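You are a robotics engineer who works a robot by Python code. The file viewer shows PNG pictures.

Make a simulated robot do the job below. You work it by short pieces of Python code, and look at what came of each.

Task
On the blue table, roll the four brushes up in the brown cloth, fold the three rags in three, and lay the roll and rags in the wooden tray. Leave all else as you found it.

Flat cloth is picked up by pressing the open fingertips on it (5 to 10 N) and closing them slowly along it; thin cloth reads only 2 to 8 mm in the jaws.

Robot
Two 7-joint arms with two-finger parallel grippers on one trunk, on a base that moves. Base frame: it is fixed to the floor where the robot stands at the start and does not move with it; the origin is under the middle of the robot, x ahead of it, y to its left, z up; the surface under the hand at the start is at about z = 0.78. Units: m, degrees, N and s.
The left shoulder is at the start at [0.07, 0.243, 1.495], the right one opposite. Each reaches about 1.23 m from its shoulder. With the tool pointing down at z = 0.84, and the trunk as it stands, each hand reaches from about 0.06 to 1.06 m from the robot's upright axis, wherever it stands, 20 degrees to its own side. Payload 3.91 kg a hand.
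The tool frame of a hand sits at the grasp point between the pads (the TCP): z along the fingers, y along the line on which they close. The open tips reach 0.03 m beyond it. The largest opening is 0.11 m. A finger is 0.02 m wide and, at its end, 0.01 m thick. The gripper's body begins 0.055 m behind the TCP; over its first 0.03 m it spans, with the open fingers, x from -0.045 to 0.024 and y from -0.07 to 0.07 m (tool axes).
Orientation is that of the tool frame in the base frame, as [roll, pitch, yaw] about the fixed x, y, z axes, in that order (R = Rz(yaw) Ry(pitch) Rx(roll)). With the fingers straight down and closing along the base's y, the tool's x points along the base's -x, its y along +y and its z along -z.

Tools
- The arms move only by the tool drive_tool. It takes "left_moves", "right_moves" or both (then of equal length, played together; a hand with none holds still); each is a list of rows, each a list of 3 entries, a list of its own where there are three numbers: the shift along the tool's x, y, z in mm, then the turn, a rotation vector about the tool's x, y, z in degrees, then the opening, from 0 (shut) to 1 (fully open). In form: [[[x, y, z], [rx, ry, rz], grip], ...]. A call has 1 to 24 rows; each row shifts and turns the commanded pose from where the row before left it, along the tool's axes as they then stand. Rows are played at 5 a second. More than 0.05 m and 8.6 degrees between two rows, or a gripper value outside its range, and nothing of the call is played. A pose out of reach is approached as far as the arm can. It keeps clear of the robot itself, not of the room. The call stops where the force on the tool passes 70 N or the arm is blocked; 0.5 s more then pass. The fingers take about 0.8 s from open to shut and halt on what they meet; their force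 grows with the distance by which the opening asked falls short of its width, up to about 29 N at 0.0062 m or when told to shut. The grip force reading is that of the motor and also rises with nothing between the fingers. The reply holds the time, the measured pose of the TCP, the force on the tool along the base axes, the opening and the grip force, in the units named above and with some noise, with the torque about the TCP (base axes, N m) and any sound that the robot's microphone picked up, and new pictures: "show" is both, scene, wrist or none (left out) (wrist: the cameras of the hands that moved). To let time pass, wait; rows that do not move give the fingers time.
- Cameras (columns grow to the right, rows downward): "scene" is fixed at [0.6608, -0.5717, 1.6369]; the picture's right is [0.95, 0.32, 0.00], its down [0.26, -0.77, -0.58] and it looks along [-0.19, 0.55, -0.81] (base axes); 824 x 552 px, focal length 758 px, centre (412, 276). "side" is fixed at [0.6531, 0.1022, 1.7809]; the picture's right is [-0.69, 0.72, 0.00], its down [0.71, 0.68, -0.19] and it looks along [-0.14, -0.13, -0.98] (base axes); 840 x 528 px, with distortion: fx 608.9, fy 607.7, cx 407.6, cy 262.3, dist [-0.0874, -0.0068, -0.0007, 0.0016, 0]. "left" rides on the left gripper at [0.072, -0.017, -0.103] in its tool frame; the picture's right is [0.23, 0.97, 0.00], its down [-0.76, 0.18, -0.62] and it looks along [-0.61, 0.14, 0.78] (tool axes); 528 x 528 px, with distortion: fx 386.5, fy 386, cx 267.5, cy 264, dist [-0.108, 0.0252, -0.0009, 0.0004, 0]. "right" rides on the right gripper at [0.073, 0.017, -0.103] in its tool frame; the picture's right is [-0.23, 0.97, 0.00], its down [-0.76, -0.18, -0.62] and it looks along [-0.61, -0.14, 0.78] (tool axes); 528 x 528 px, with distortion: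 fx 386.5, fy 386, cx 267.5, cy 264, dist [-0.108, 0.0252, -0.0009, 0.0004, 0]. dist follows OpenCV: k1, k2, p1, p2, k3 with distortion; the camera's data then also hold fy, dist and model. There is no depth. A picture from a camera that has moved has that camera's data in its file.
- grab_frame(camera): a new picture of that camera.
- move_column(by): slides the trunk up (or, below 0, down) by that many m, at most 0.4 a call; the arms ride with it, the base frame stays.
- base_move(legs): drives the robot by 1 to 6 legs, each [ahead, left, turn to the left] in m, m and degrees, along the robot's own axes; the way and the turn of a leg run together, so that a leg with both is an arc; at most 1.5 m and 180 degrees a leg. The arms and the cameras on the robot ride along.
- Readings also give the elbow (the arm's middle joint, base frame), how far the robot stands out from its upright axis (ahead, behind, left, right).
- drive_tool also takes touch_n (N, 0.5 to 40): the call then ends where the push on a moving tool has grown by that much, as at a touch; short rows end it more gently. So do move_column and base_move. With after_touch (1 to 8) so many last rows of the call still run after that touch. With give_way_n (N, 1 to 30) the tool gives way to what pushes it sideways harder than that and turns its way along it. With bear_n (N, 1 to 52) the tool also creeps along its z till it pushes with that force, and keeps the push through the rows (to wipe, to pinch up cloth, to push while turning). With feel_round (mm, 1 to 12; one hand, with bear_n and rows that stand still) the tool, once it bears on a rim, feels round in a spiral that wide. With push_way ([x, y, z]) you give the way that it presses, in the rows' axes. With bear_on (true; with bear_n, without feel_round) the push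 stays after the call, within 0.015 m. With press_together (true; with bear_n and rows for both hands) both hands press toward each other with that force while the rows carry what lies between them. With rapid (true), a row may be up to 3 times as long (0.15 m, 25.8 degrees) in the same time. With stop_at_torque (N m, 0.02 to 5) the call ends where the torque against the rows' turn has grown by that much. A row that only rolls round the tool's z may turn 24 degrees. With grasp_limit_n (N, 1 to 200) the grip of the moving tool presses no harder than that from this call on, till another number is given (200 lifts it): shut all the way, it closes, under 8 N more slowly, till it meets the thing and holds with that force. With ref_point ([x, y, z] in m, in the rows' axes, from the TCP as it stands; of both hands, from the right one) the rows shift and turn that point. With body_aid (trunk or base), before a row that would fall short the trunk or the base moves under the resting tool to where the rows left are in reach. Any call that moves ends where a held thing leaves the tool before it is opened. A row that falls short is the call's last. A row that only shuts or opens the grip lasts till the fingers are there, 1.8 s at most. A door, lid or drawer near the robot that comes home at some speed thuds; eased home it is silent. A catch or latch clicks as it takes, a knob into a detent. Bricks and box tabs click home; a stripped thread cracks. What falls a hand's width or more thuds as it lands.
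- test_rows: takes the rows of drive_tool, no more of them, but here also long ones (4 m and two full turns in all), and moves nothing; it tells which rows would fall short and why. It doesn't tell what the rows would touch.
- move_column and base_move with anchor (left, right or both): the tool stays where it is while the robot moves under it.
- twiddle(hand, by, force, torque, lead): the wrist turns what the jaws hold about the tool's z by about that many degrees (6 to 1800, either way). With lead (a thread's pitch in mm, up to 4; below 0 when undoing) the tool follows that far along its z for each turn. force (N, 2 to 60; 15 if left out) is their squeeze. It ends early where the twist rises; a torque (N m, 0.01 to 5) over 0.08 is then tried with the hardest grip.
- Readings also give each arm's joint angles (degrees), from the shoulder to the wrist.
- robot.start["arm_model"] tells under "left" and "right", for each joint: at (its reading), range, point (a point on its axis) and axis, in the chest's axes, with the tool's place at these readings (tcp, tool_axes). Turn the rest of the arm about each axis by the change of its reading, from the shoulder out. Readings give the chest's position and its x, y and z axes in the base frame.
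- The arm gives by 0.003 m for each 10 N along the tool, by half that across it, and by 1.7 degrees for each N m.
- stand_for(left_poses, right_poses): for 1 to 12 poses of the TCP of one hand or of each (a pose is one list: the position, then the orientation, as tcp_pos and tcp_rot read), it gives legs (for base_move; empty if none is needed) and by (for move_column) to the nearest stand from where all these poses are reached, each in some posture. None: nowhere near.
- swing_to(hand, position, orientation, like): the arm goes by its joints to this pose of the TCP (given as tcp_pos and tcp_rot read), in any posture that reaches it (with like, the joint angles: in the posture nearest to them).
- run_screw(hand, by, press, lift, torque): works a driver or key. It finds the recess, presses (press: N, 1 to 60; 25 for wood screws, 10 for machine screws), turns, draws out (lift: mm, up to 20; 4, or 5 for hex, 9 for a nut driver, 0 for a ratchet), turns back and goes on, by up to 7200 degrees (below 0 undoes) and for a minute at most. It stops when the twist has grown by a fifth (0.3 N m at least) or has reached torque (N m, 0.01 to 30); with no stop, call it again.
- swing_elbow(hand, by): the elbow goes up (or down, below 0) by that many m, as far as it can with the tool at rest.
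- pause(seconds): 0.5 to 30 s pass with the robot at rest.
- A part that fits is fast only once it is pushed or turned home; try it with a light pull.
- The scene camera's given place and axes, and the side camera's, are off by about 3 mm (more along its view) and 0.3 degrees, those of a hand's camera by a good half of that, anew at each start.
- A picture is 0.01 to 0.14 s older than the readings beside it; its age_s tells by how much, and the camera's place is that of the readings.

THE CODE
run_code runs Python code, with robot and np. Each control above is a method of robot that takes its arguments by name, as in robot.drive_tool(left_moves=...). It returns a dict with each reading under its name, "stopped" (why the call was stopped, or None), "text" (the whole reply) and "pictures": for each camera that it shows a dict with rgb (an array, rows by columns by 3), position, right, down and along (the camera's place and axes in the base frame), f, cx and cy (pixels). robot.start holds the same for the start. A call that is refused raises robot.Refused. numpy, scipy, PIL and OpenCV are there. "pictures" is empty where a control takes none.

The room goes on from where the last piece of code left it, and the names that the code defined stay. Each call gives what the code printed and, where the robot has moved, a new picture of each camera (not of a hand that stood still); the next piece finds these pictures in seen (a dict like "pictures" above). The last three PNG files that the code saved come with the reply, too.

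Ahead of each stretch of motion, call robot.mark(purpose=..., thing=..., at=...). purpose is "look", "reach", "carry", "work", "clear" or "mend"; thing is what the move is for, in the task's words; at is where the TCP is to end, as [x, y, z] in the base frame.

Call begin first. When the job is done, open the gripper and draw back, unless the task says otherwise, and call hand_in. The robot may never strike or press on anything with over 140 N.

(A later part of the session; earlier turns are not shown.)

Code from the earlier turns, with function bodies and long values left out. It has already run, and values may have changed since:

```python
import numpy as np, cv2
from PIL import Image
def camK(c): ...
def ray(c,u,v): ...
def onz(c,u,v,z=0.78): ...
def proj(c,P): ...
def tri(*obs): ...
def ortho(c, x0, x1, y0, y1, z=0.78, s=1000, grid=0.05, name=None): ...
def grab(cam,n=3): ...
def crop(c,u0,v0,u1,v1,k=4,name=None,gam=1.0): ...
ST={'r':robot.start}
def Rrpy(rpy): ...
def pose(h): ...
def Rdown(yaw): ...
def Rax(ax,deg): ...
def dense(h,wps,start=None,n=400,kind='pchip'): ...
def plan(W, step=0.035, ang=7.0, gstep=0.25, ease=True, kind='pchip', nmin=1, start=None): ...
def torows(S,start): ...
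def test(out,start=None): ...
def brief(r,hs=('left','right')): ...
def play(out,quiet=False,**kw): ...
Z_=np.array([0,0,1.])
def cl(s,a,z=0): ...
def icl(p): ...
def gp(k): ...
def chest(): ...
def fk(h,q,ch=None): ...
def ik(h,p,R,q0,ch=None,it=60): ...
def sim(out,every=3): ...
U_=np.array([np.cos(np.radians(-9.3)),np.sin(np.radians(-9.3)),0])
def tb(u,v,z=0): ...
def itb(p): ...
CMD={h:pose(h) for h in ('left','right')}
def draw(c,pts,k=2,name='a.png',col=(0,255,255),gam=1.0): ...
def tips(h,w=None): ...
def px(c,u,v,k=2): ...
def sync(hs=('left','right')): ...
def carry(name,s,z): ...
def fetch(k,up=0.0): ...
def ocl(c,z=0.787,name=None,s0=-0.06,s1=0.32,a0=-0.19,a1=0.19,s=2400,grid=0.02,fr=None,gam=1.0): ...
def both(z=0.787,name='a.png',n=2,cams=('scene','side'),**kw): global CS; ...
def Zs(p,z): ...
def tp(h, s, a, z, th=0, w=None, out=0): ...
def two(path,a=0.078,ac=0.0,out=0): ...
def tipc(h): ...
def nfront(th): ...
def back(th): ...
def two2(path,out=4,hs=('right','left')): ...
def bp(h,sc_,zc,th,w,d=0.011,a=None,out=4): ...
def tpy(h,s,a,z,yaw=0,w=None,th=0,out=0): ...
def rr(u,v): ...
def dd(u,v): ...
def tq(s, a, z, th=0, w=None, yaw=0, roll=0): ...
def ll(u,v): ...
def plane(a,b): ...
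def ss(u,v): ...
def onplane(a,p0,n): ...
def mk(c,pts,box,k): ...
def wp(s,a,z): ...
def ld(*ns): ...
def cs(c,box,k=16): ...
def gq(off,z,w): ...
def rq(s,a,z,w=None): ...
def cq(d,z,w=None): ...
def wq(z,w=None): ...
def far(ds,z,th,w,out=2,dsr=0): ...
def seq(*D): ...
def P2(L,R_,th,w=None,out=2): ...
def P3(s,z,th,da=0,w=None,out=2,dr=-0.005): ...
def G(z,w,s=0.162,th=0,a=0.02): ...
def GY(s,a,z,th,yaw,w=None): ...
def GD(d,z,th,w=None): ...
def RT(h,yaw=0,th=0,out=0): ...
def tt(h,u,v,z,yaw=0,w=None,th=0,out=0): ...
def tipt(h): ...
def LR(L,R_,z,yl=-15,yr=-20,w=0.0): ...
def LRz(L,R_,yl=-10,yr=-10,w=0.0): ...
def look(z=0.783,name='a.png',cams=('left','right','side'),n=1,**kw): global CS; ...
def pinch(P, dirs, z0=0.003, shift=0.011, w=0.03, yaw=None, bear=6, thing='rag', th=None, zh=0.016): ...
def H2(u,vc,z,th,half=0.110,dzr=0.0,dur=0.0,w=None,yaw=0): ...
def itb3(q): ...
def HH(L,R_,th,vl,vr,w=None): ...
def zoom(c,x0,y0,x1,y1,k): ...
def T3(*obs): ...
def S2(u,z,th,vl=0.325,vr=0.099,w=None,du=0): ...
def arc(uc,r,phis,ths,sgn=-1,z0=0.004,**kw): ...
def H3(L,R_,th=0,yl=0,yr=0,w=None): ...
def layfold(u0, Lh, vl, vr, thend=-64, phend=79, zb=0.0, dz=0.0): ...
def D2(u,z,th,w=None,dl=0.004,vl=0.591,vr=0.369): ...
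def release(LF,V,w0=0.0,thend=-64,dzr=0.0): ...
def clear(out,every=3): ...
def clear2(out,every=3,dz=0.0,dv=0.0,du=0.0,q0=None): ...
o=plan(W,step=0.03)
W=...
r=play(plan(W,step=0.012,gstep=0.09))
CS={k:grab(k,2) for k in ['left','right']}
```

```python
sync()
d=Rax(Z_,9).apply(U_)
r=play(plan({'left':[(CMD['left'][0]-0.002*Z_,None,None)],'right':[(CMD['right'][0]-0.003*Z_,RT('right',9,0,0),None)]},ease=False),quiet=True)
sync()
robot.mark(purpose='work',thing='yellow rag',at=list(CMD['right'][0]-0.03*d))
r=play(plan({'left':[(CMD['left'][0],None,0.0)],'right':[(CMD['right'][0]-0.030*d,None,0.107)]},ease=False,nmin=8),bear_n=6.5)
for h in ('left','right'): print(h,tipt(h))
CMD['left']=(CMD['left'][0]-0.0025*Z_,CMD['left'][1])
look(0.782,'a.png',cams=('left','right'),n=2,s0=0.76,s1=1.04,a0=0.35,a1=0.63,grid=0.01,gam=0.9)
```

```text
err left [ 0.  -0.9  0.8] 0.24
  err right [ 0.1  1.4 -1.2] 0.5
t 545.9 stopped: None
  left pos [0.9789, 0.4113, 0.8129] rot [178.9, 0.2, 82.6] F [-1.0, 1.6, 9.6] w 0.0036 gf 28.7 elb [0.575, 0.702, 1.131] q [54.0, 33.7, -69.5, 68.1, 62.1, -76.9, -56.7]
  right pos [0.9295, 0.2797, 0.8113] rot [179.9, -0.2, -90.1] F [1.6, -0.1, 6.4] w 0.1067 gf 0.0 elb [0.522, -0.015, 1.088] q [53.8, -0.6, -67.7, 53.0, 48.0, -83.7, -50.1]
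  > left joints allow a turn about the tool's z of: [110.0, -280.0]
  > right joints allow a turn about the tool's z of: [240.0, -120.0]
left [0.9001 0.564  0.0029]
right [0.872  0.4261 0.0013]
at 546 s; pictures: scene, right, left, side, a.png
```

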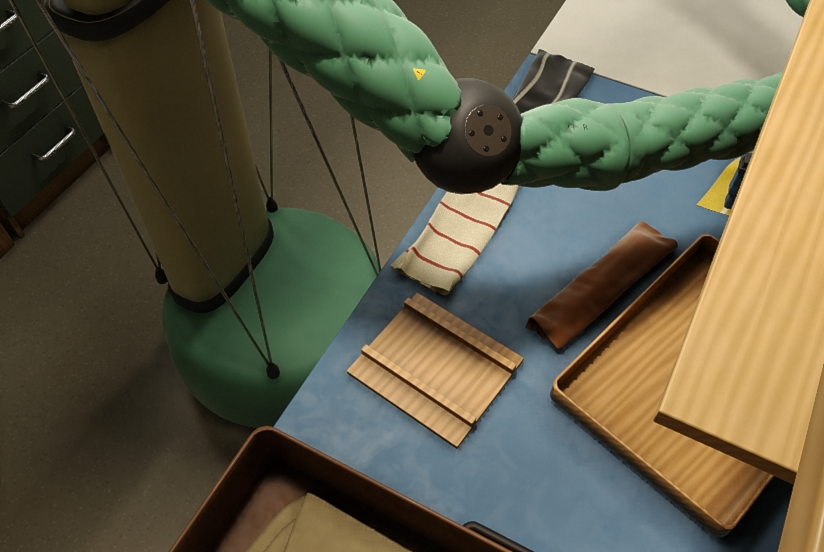

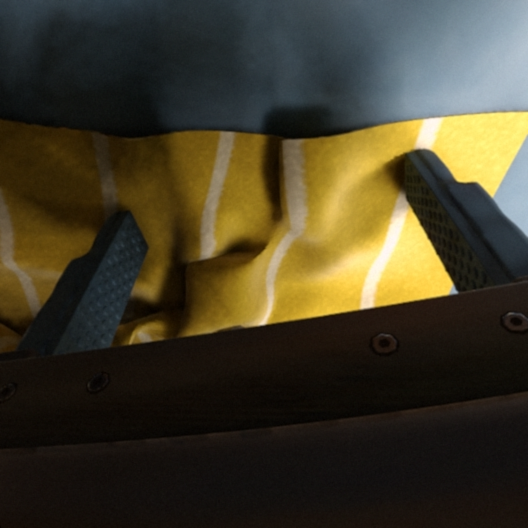

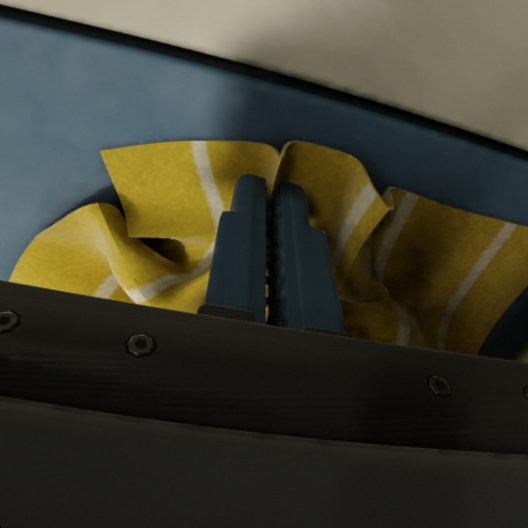

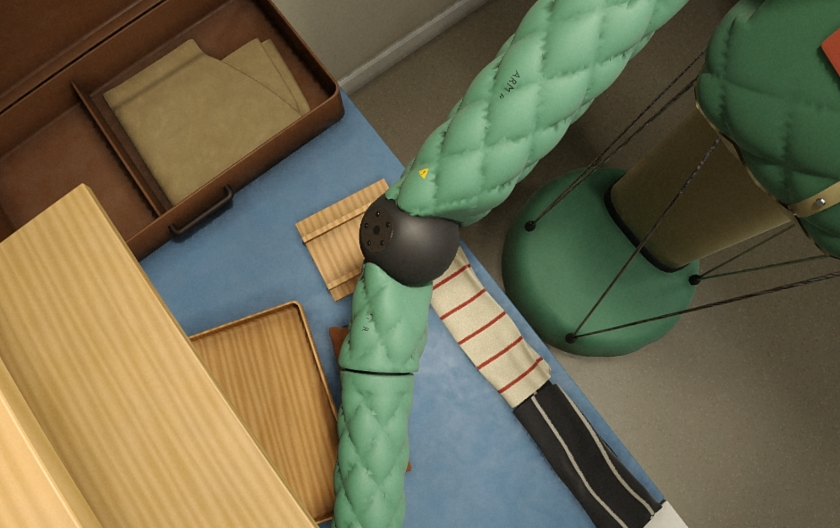

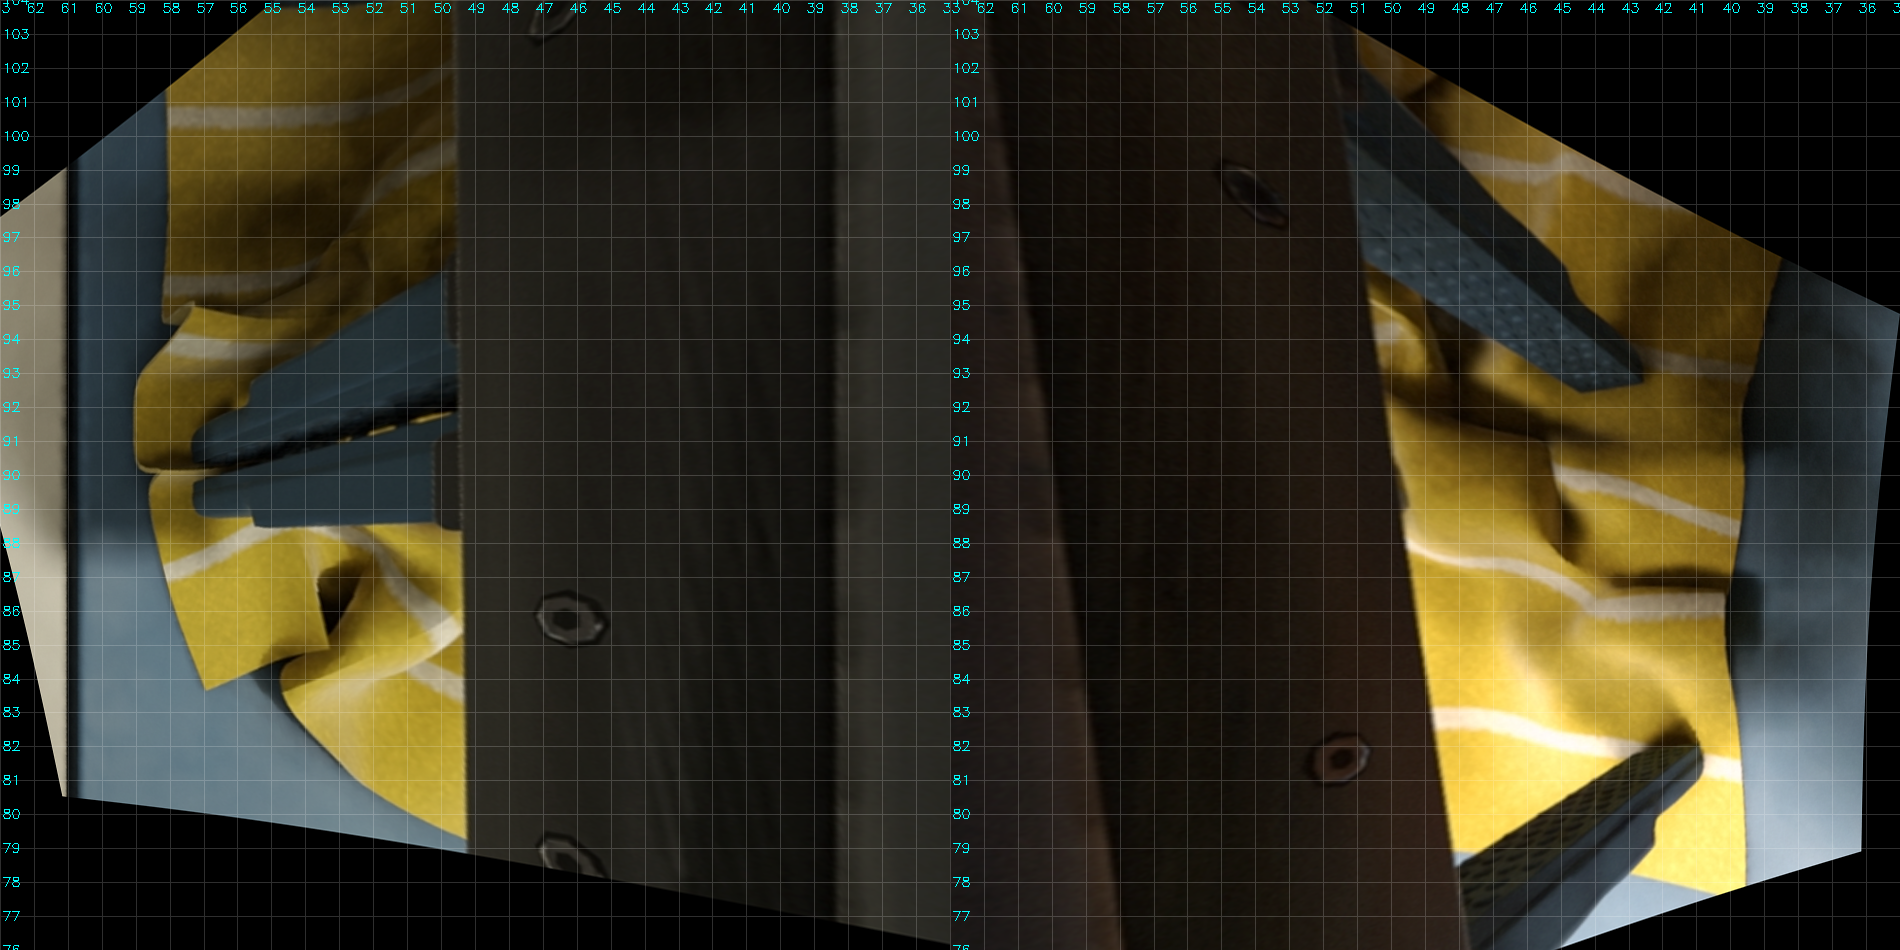

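```python
W={'right':[tt('right',0.871,0.425,0.011,yaw=8,w=0.102),tt('right',0.856,0.417,0.013,yaw=3,w=0.052),tt('right',0.854,0.416,0.003,yaw=2,w=0.046)]}
robot.mark(purpose='reach',thing='yellow rag',at=list(W['right'][-1][0]))
r=play(plan(W,step=0.012,gstep=0.16),quiet=True)
sync(('right',))
robot.mark(purpose='work',thing='yellow rag',at=list(CMD['right'][0]))
r=play(plan({'right':[(CMD['right'][0],None,0.0)]},ease=False,nmin=7),bear_n=6.5)
print(tipt('right')); CMD['right']=(CMD['right'][0]-0.0025*Z_,CMD['right'][1])
look(0.782,'a.png',cams=('left','right'),n=2,s0=0.76,s1=1.04,a0=0.35,a1=0.63,grid=0.01,gam=0.9)
```

```text
err right [ 0.6  0.2 -0.1] 0.14
t 550.0 stopped: None
  right pos [0.9098, 0.2718, 0.8114] rot [180.0, -0.1, -97.4] F [-1.7, 0.7, 6.9] w 0.0027 gf 22.5 elb [0.509, -0.035, 1.072] q [51.8, 1.7, -66.5, 58.3, 46.5, -85.4, -41.4]
  > right joints allow a turn about the tool's z of: [220.0, -130.0]
[0.8539 0.4152 0.0014]
at 550 s; pictures: scene, right, side, a.png
```

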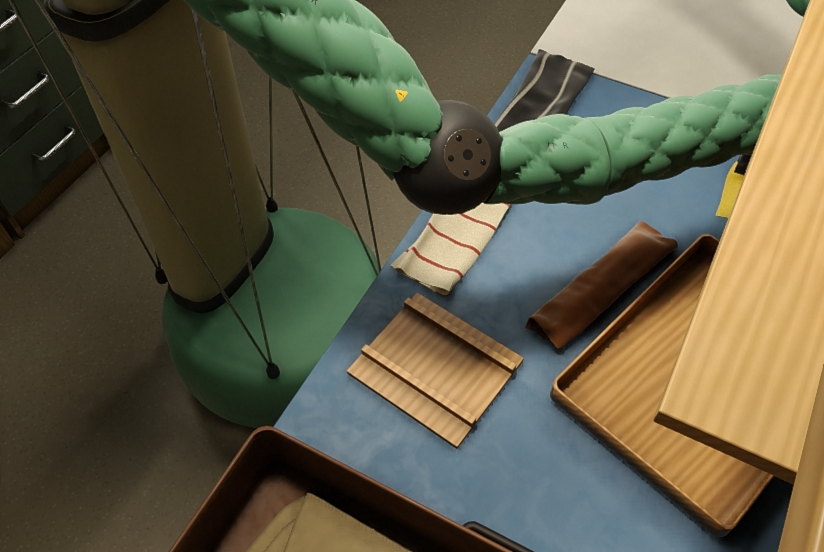

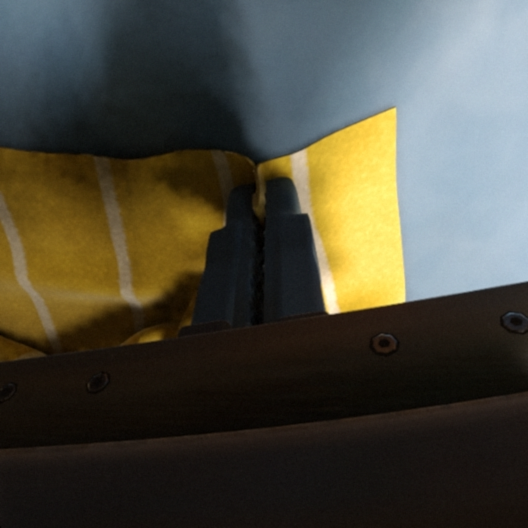

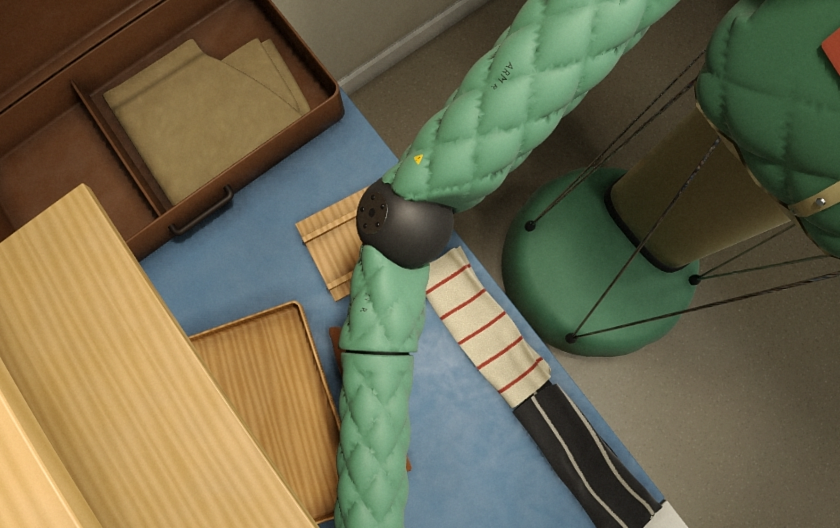

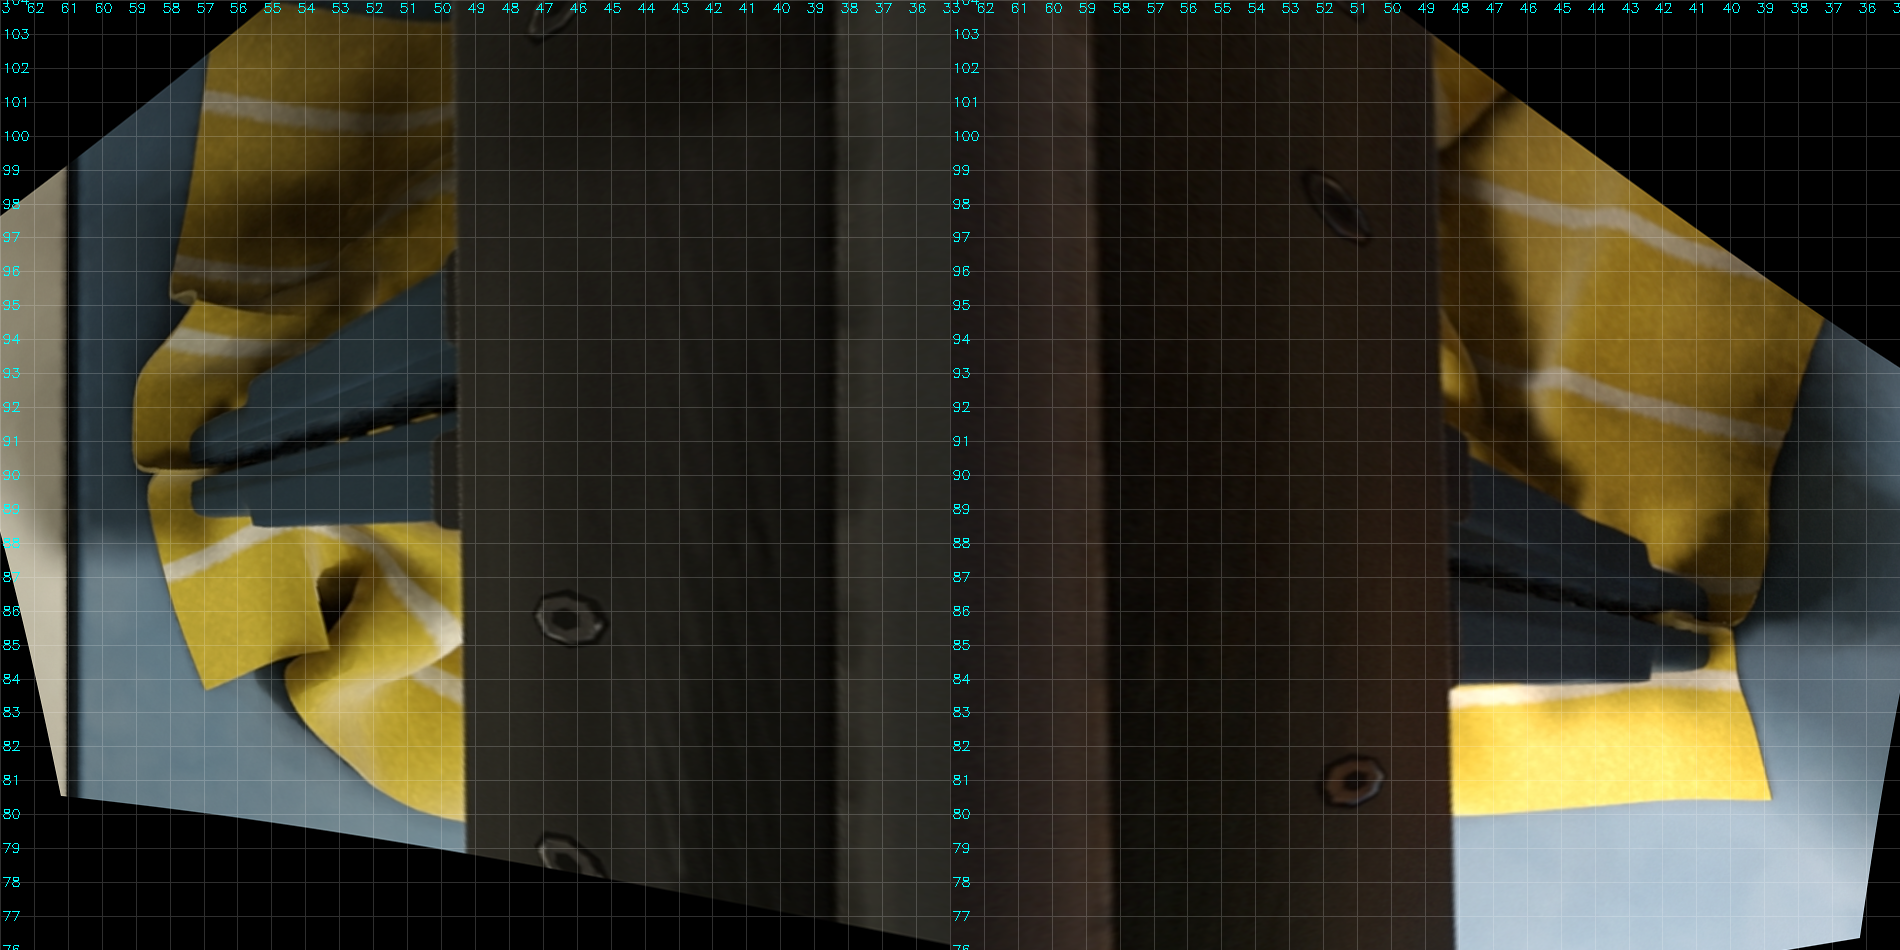

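```python
W=seq(H3((0.885,0.566,0.026),(0.848,0.414,0.018),-4,1,1),
      H3((0.79,0.580,0.052),(0.78,0.398,0.036),-8,0,0),
      H3((0.69,0.590,0.105),(0.69,0.384,0.082),-8,0,0),
      H3((0.58,0.590,0.182),(0.58,0.373,0.157),-3,0,0),
      H3((0.50,0.590,0.204),(0.50,0.372,0.178),0,0,0))
o=plan(W,step=0.030); clear2(o,3); t=test(o)
if 'every row is in reach' in t['text']:
    robot.mark(purpose='work',thing='yellow rag',at=list(W['left'][-1][0]))
    r=play(o)
```

```text
left 0 elb [0.452 0.794 1.13 ] wr [0.882 0.565 1.016] dmin 0.091 s 0.725 [ 54.  34. -69.  69.  61. -76. -56.] 0.0
left 3 elb [0.393 0.868 1.14 ] wr [0.788 0.576 1.043] dmin 0.089 s 0.95 [ 50.  44. -69.  88.  57. -75. -49.] 0.0
left 6 elb [0.343 0.921 1.161] wr [0.705 0.587 1.075] dmin 0.101 s 1.0 [ 48.  52. -69. 102.  57. -77. -42.] 0.0
left 9 elb [0.302 0.96  1.191] wr [0.633 0.591 1.124] dmin 0.154 s 1.0 [ 47.  59. -68. 114.  58. -80. -37.] 0.0
left 12 elb [0.273 0.987 1.222] wr [0.575 0.59  1.178] dmin 0.212 s 1.0 [ 47.  64. -67. 124.  63. -85. -33.] 0.0
left 15 elb [0.238 1.008 1.247] wr [0.509 0.59  1.202] dmin 0.278 s 1.0 [ 46.  69. -67. 133.  66. -86. -29.] 0.0
left 16 elb [0.233 1.011 1.25 ] wr [0.5   0.59  1.204] dmin 0.287 s 1.0 [ 46.  70. -67. 134.  66. -86. -29.] 0.0
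right 0 elb [0.509 0.047 1.072] wr [0.842 0.415 1.01 ] dmin 0.113 s 0.775 [ 52.   2. -67.  59.  45. -84. -40.] 0.0
right 3 elb [ 0.489 -0.01   1.049] wr [0.772 0.402 1.029] dmin 0.107 s 1.0 [ 49.   8. -68.  75.  41. -87. -31.] 0.0
right 6 elb [ 0.47  -0.052  1.034] wr [0.702 0.391 1.055] dmin 0.116 s 1.0 [ 46.  13. -69.  88.  40. -92. -25.] 0.0
right 9 elb [ 0.455 -0.081  1.026] wr [0.634 0.38  1.099] dmin 0.157 s 1.0 [ 44.  16. -68. 100.  40. -99. -19.] 0.0
right 12 elb [ 0.446 -0.091  1.02 ] wr [0.576 0.374 1.153] dmin 0.211 s 1.0 [  43.   17.  -67.  111.   45. -108.  -13.] 0.0
right 15 elb [ 0.426 -0.09   1.001] wr [0.509 0.372 1.176] dmin 0.278 s 1.0 [  40.   17.  -67.  119.   47. -113.   -7.] 0.0
right 16 elb [ 0.423 -0.089  0.998] wr [0.5   0.372 1.178] dmin 0.287 s 1.0 [  40.   16.  -67.  120.   47. -114.   -6.] 0.0
every row is in reach
  err left [-0.5  1.  -0.6] 0.17
  err right [-0.9 -0.8 -1.8] 0.46
t 553.9 stopped: None
  left pos [0.5883, 0.5024, 1.0134] rot [179.9, -0.1, 80.8] F [-0.6, -0.2, 0.5] w 0.0023 gf 27.9 elb [0.387, 0.96, 1.253] q [44.7, 70.3, -66.1, 135.2, 65.8, -86.6, -27.9]
  right pos [0.5526, 0.2855, 0.9862] rot [-179.8, 0.4, -99.4] F [-0.1, 0.4, -0.2] w 0.0027 gf 29.3 elb [0.475, -0.208, 1.101] q [54.9, 20.8, -82.2, 120.9, 58.1, -100.9, 5.1]
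  > left joints allow a turn about the tool's z of: [140.0, -200.0]
  > right joints allow a turn about the tool's z of: [180.0, -190.0]
at 554 s; pictures: scene, right, left, side
```

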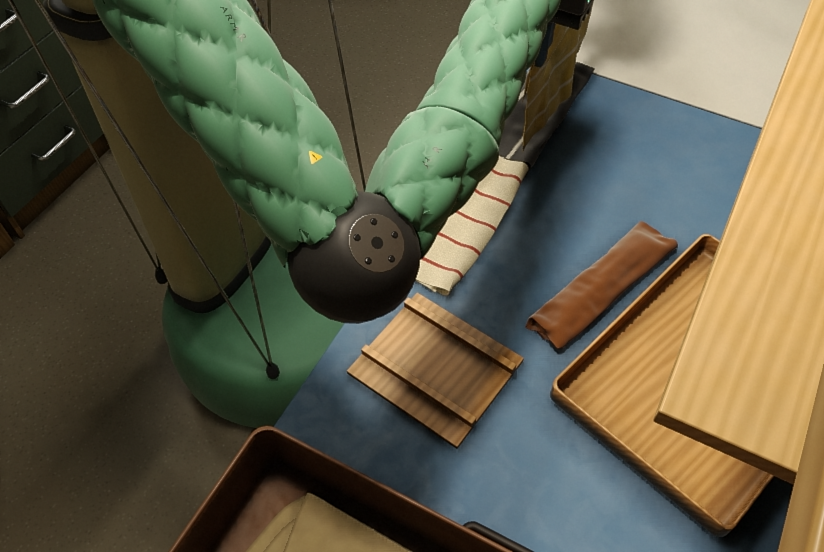

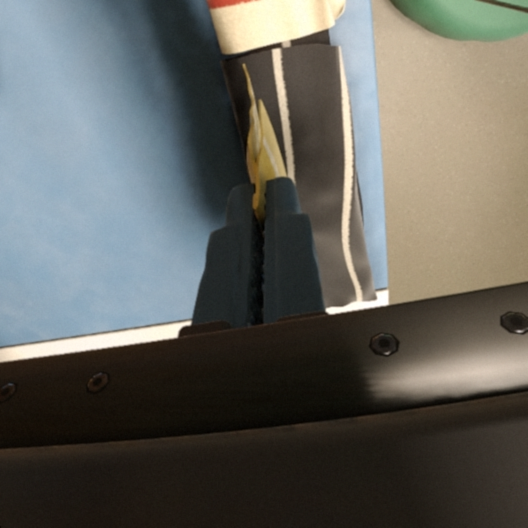

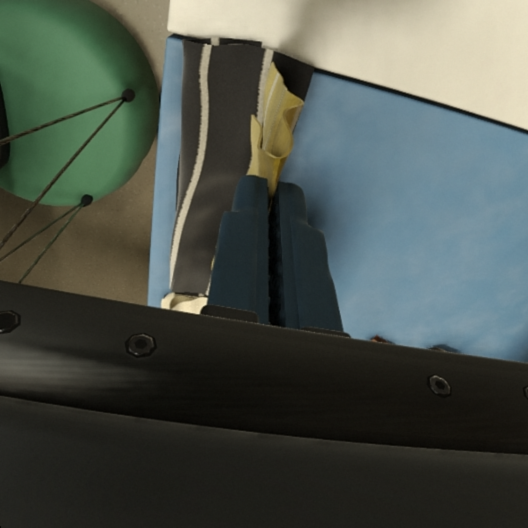

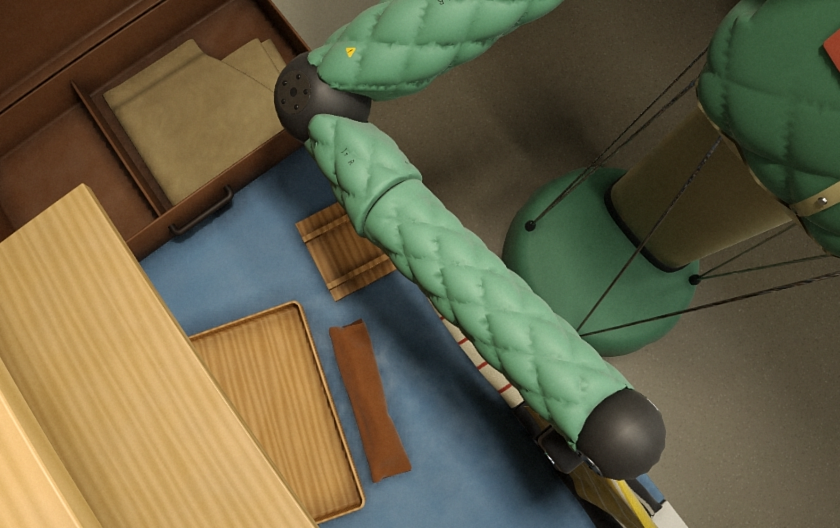

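```python
CS={k:grab(k,3) for k in ['left','right','side','scene']}
Image.fromarray(np.hstack([zoom(CS['left'],230,50,320,210,6),zoom(CS['right'],210,50,300,210,6),zoom(CS['scene'],490,0,610,160,6)])).save('a.png')
print(tipt('left'),tipt('right'))
```

```text
[0.4994 0.5909 0.2034] [0.4993 0.3713 0.1762]
at 556 s; pictures: a.png
```

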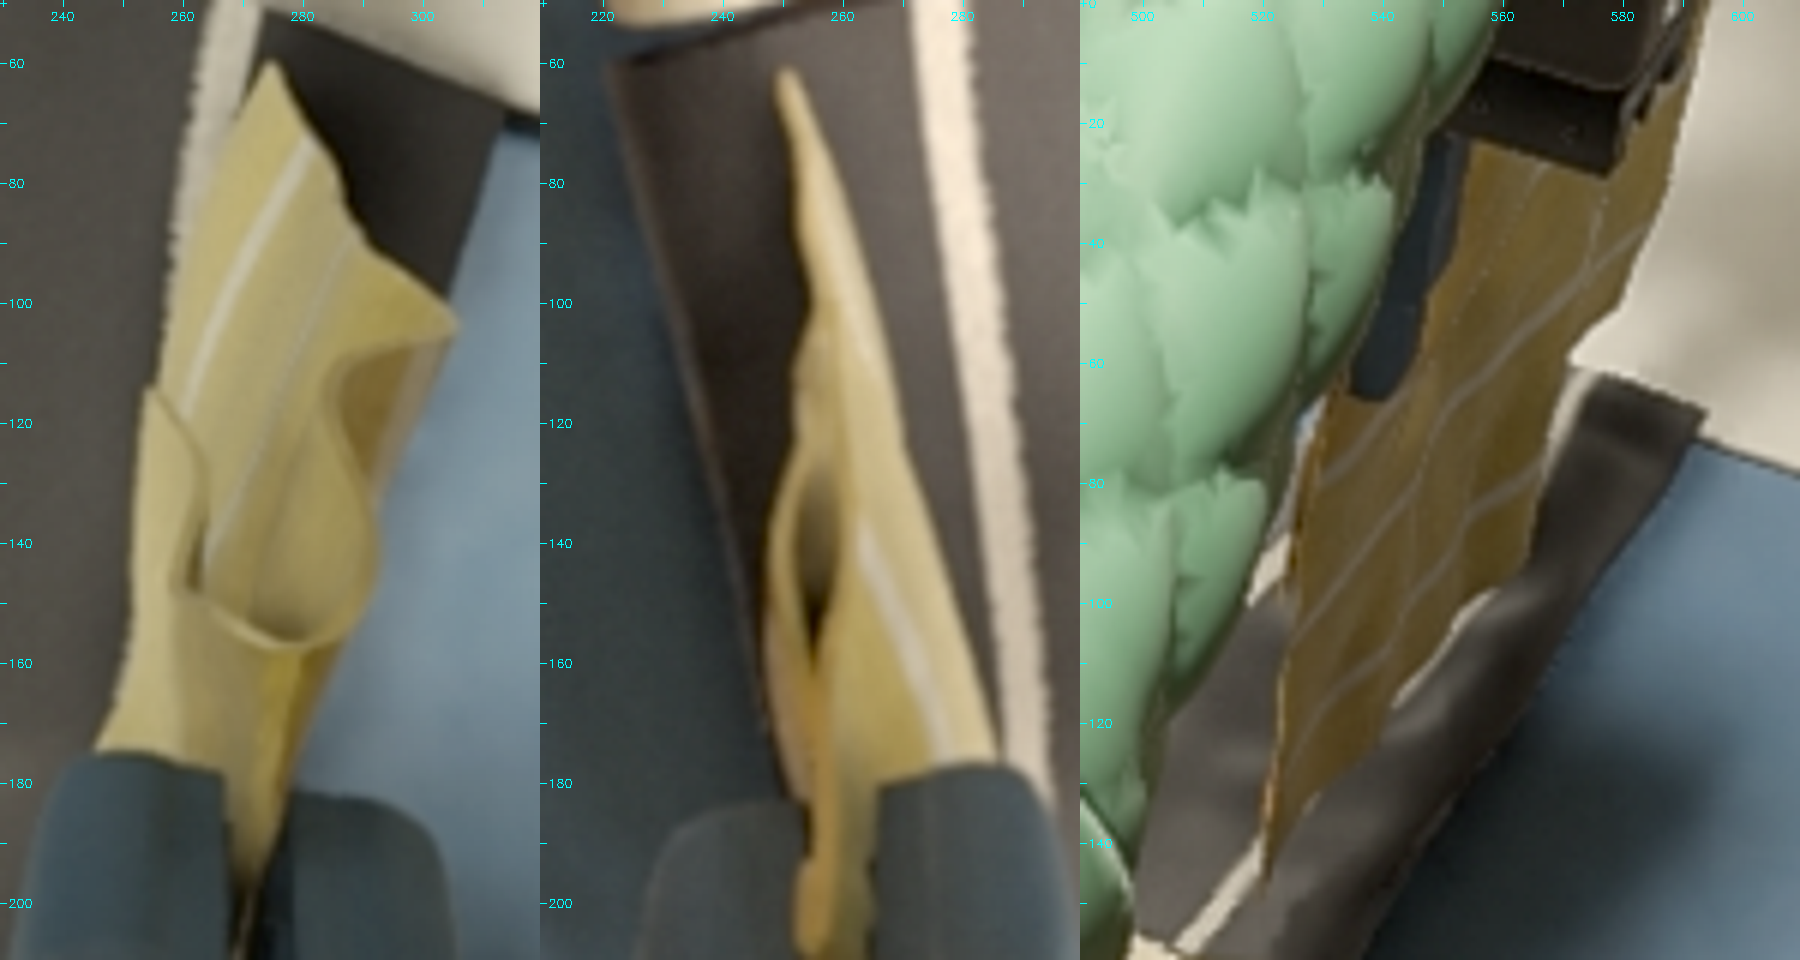

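```python
print('R bottom',T3((CS['scene'],520,148),(CS['right'],250,61)),tri((CS['scene'],520,148),(CS['right'],250,61))[1])
print('L bottom',T3((CS['scene'],579,51),(CS['left'],275,60)), tri((CS['scene'],579,51),(CS['left'],275,60))[1])
# height of dark strip top via scene + left cam (stripe ends / corners)
```

```text
R bottom [0.5036 0.3441 0.0383] [0.0015, 0.0015]
L bottom [0.4991 0.6116 0.0296] [0.0024, 0.0024]
at 556 s; pictures: none, as the robot has not moved
```

```python
W=seq(H3((0.506,0.590,0.186),(0.506,0.372,0.152),2),
      H3((0.540,0.590,0.160),(0.538,0.372,0.127),5),
      H3((0.600,0.590,0.112),(0.592,0.372,0.081),7),
      H3((0.670,0.590,0.082),(0.656,0.372,0.054),6))
o=plan(W,step=0.022); t=test(o)
robot.mark(purpose='work',thing='yellow rag',at=list(W['left'][-1][0]))
r=play(o)
look(0.782,'a.png',cams=('left','right'),n=1,s0=0.42,s1=0.70,a0=0.32,a1=0.64,grid=0.01,gam=0.8)
```

```text
every row is in reach
  err left [ 0.2  0.7 -1.1] 0.3
  err right [-1.2 -0.2 -1. ] 0.14
t 559.8 stopped: None
  left pos [0.7598, 0.4742, 0.8907] rot [-173.8, -0.1, 80.9] F [-0.4, -0.3, 0.4] w 0.0023 gf 27.8 elb [0.475, 0.865, 1.171] q [47.5, 54.1, -69.0, 105.3, 67.2, -86.3, -42.3]
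  right pos [0.7094, 0.2604, 0.8628] rot [174.0, 0.1, -99.2] F [-0.4, 0.4, -0.6] w 0.0027 gf 29.1 elb [0.479, -0.183, 1.089] q [53.9, 18.0, -81.4, 94.1, 61.0, -90.2, -15.9]
  > left joints allow a turn about the tool's z of: [130.0, -230.0]
  > right joints allow a turn about the tool's z of: [220.0, -160.0]
at 560 s; pictures: scene, right, left, side, a.png
```

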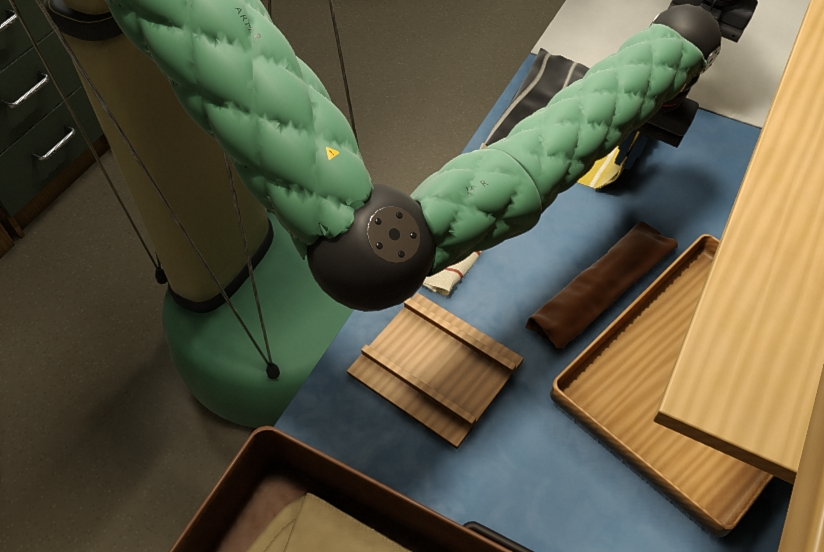

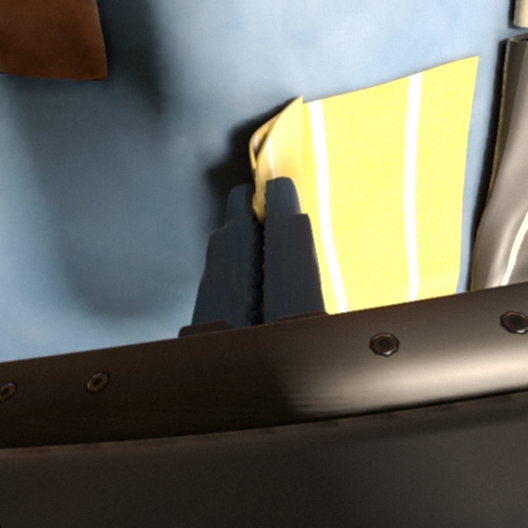

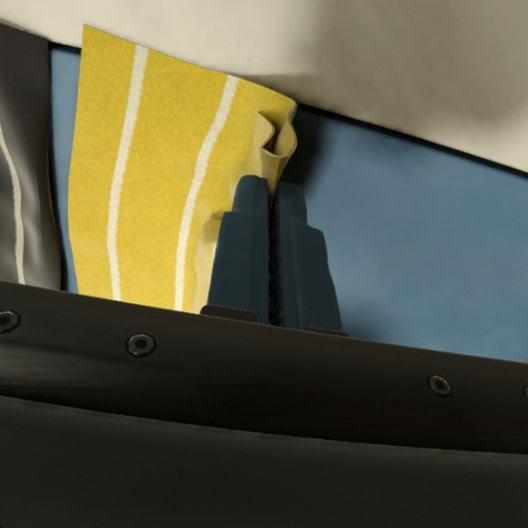

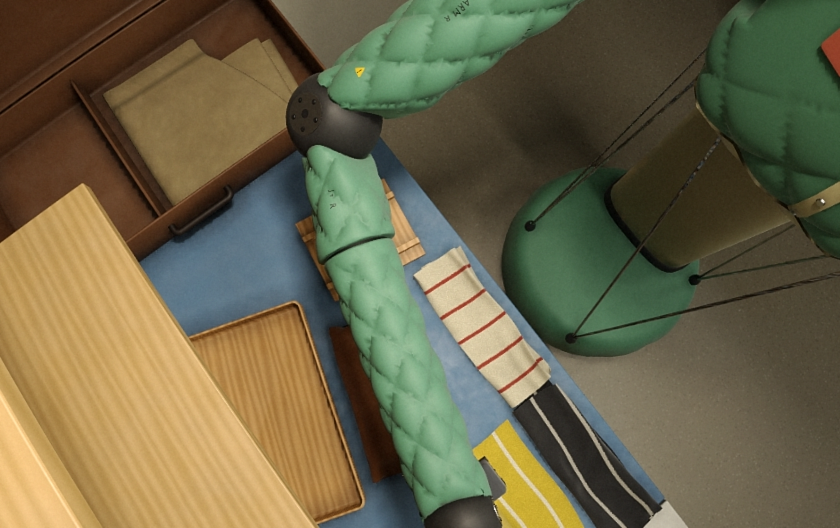

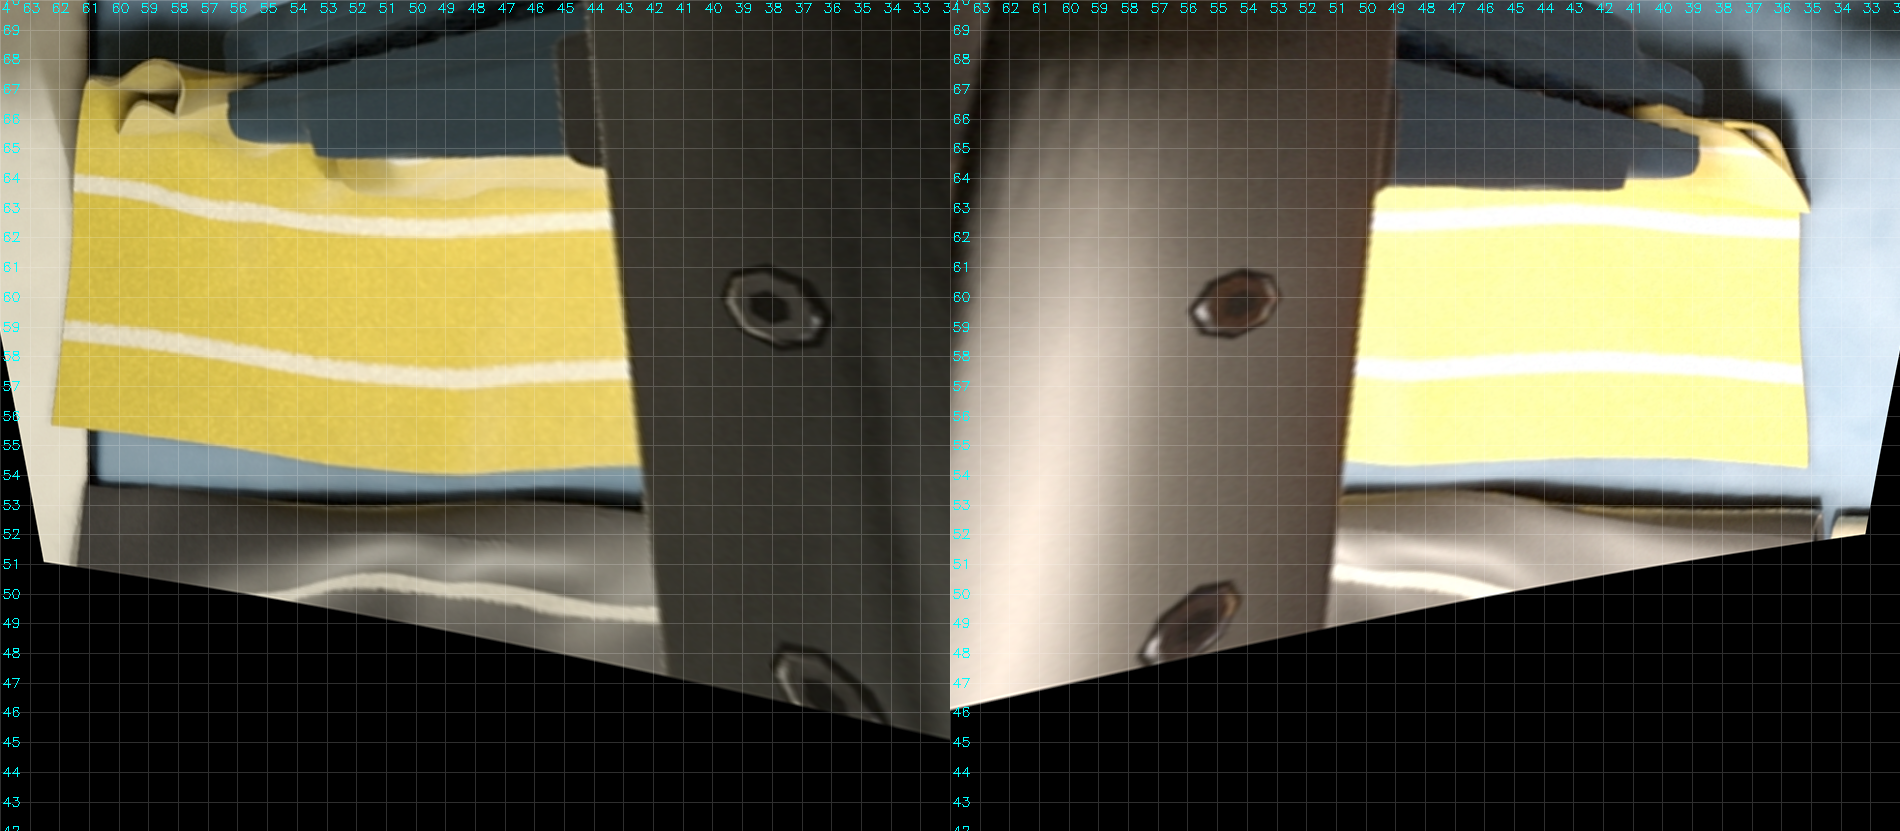

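```python
def arc1(h,v,uc,rad,phis,ths): return [tt(h,uc-rad*np.sin(np.radians(p)),v,0.004+rad*np.cos(np.radians(p)),th=t) for p,t in zip(phis,ths)]
W={'left':arc1('left',0.590,0.649,0.080,[-2,17,37,58,77],[2,-8,-25,-42,-55]),
   'right':arc1('right',0.372,0.632,0.052,[-6,14,34,54,71],[2,-8,-25,-42,-55])}
o=plan(W,step=0.020); test(o)
robot.mark(purpose='work',thing='yellow rag',at=list(W['left'][-1][0]))
r=play(o,quiet=True)
CS={k:grab(k,1) for k in ['left','right']}
Image.fromarray(np.hstack([CS['left']['rgb'],CS['right']['rgb']])).save('b.png')
print(tipt('left'),tipt('right'))
W=seq(H3((0.570,0.590,0.025),(0.582,0.372,0.024),-55,w=0.013),
      H3((0.556,0.590,0.030),(0.560,0.372,0.030),-55,w=0.016),
      H3((0.540,0.590,0.046),(0.538,0.372,0.046),-48,w=0.024),
      H3((0.56,0.590,0.070),(0.555,0.372,0.070),-25,w=0.035),
      H3((0.622,0.590,0.050),(0.612,0.374,0.050),0,w=0.046))
robot.mark(purpose='clear',thing='yellow rag',at=list(W['left'][-1][0]))
r=play(plan(W,step=0.02,gstep=0.08))
look(0.784,'a.png',cams=('left','right'),n=1,s0=0.42,s1=0.70,a0=0.32,a1=0.64,grid=0.01,gam=0.8)
```

```text
every row is in reach
[0.5705 0.5911 0.021 ] [0.5813 0.3716 0.0198]
  err left [-0.8  0.8 -0.3] 0.22
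  err right [-2.2 -0.5 -1.2] 0.3
t 566.0 stopped: None
  left pos [0.7084, 0.4825, 0.8597] rot [180.0, 0.1, 80.5] F [-0.4, -0.1, 0.4] w 0.0458 gf 0.1 elb [0.438, 0.892, 1.169] q [42.0, 57.8, -69.9, 111.8, 58.8, -79.0, -38.1]
  right pos [0.6622, 0.2697, 0.8588] rot [-179.9, 0.2, -99.5] F [-0.2, 0.1, -0.2] w 0.0485 gf 0.1 elb [0.458, -0.193, 1.071] q [50.9, 19.5, -82.6, 101.5, 52.3, -90.2, -10.0]
  > left joints allow a turn about the tool's z of: [140.0, -260.0]
  > right joints allow a turn about the tool's z of: [220.0, -170.0]
at 566 s; pictures: scene, right, left, side, b.png, a.png
```

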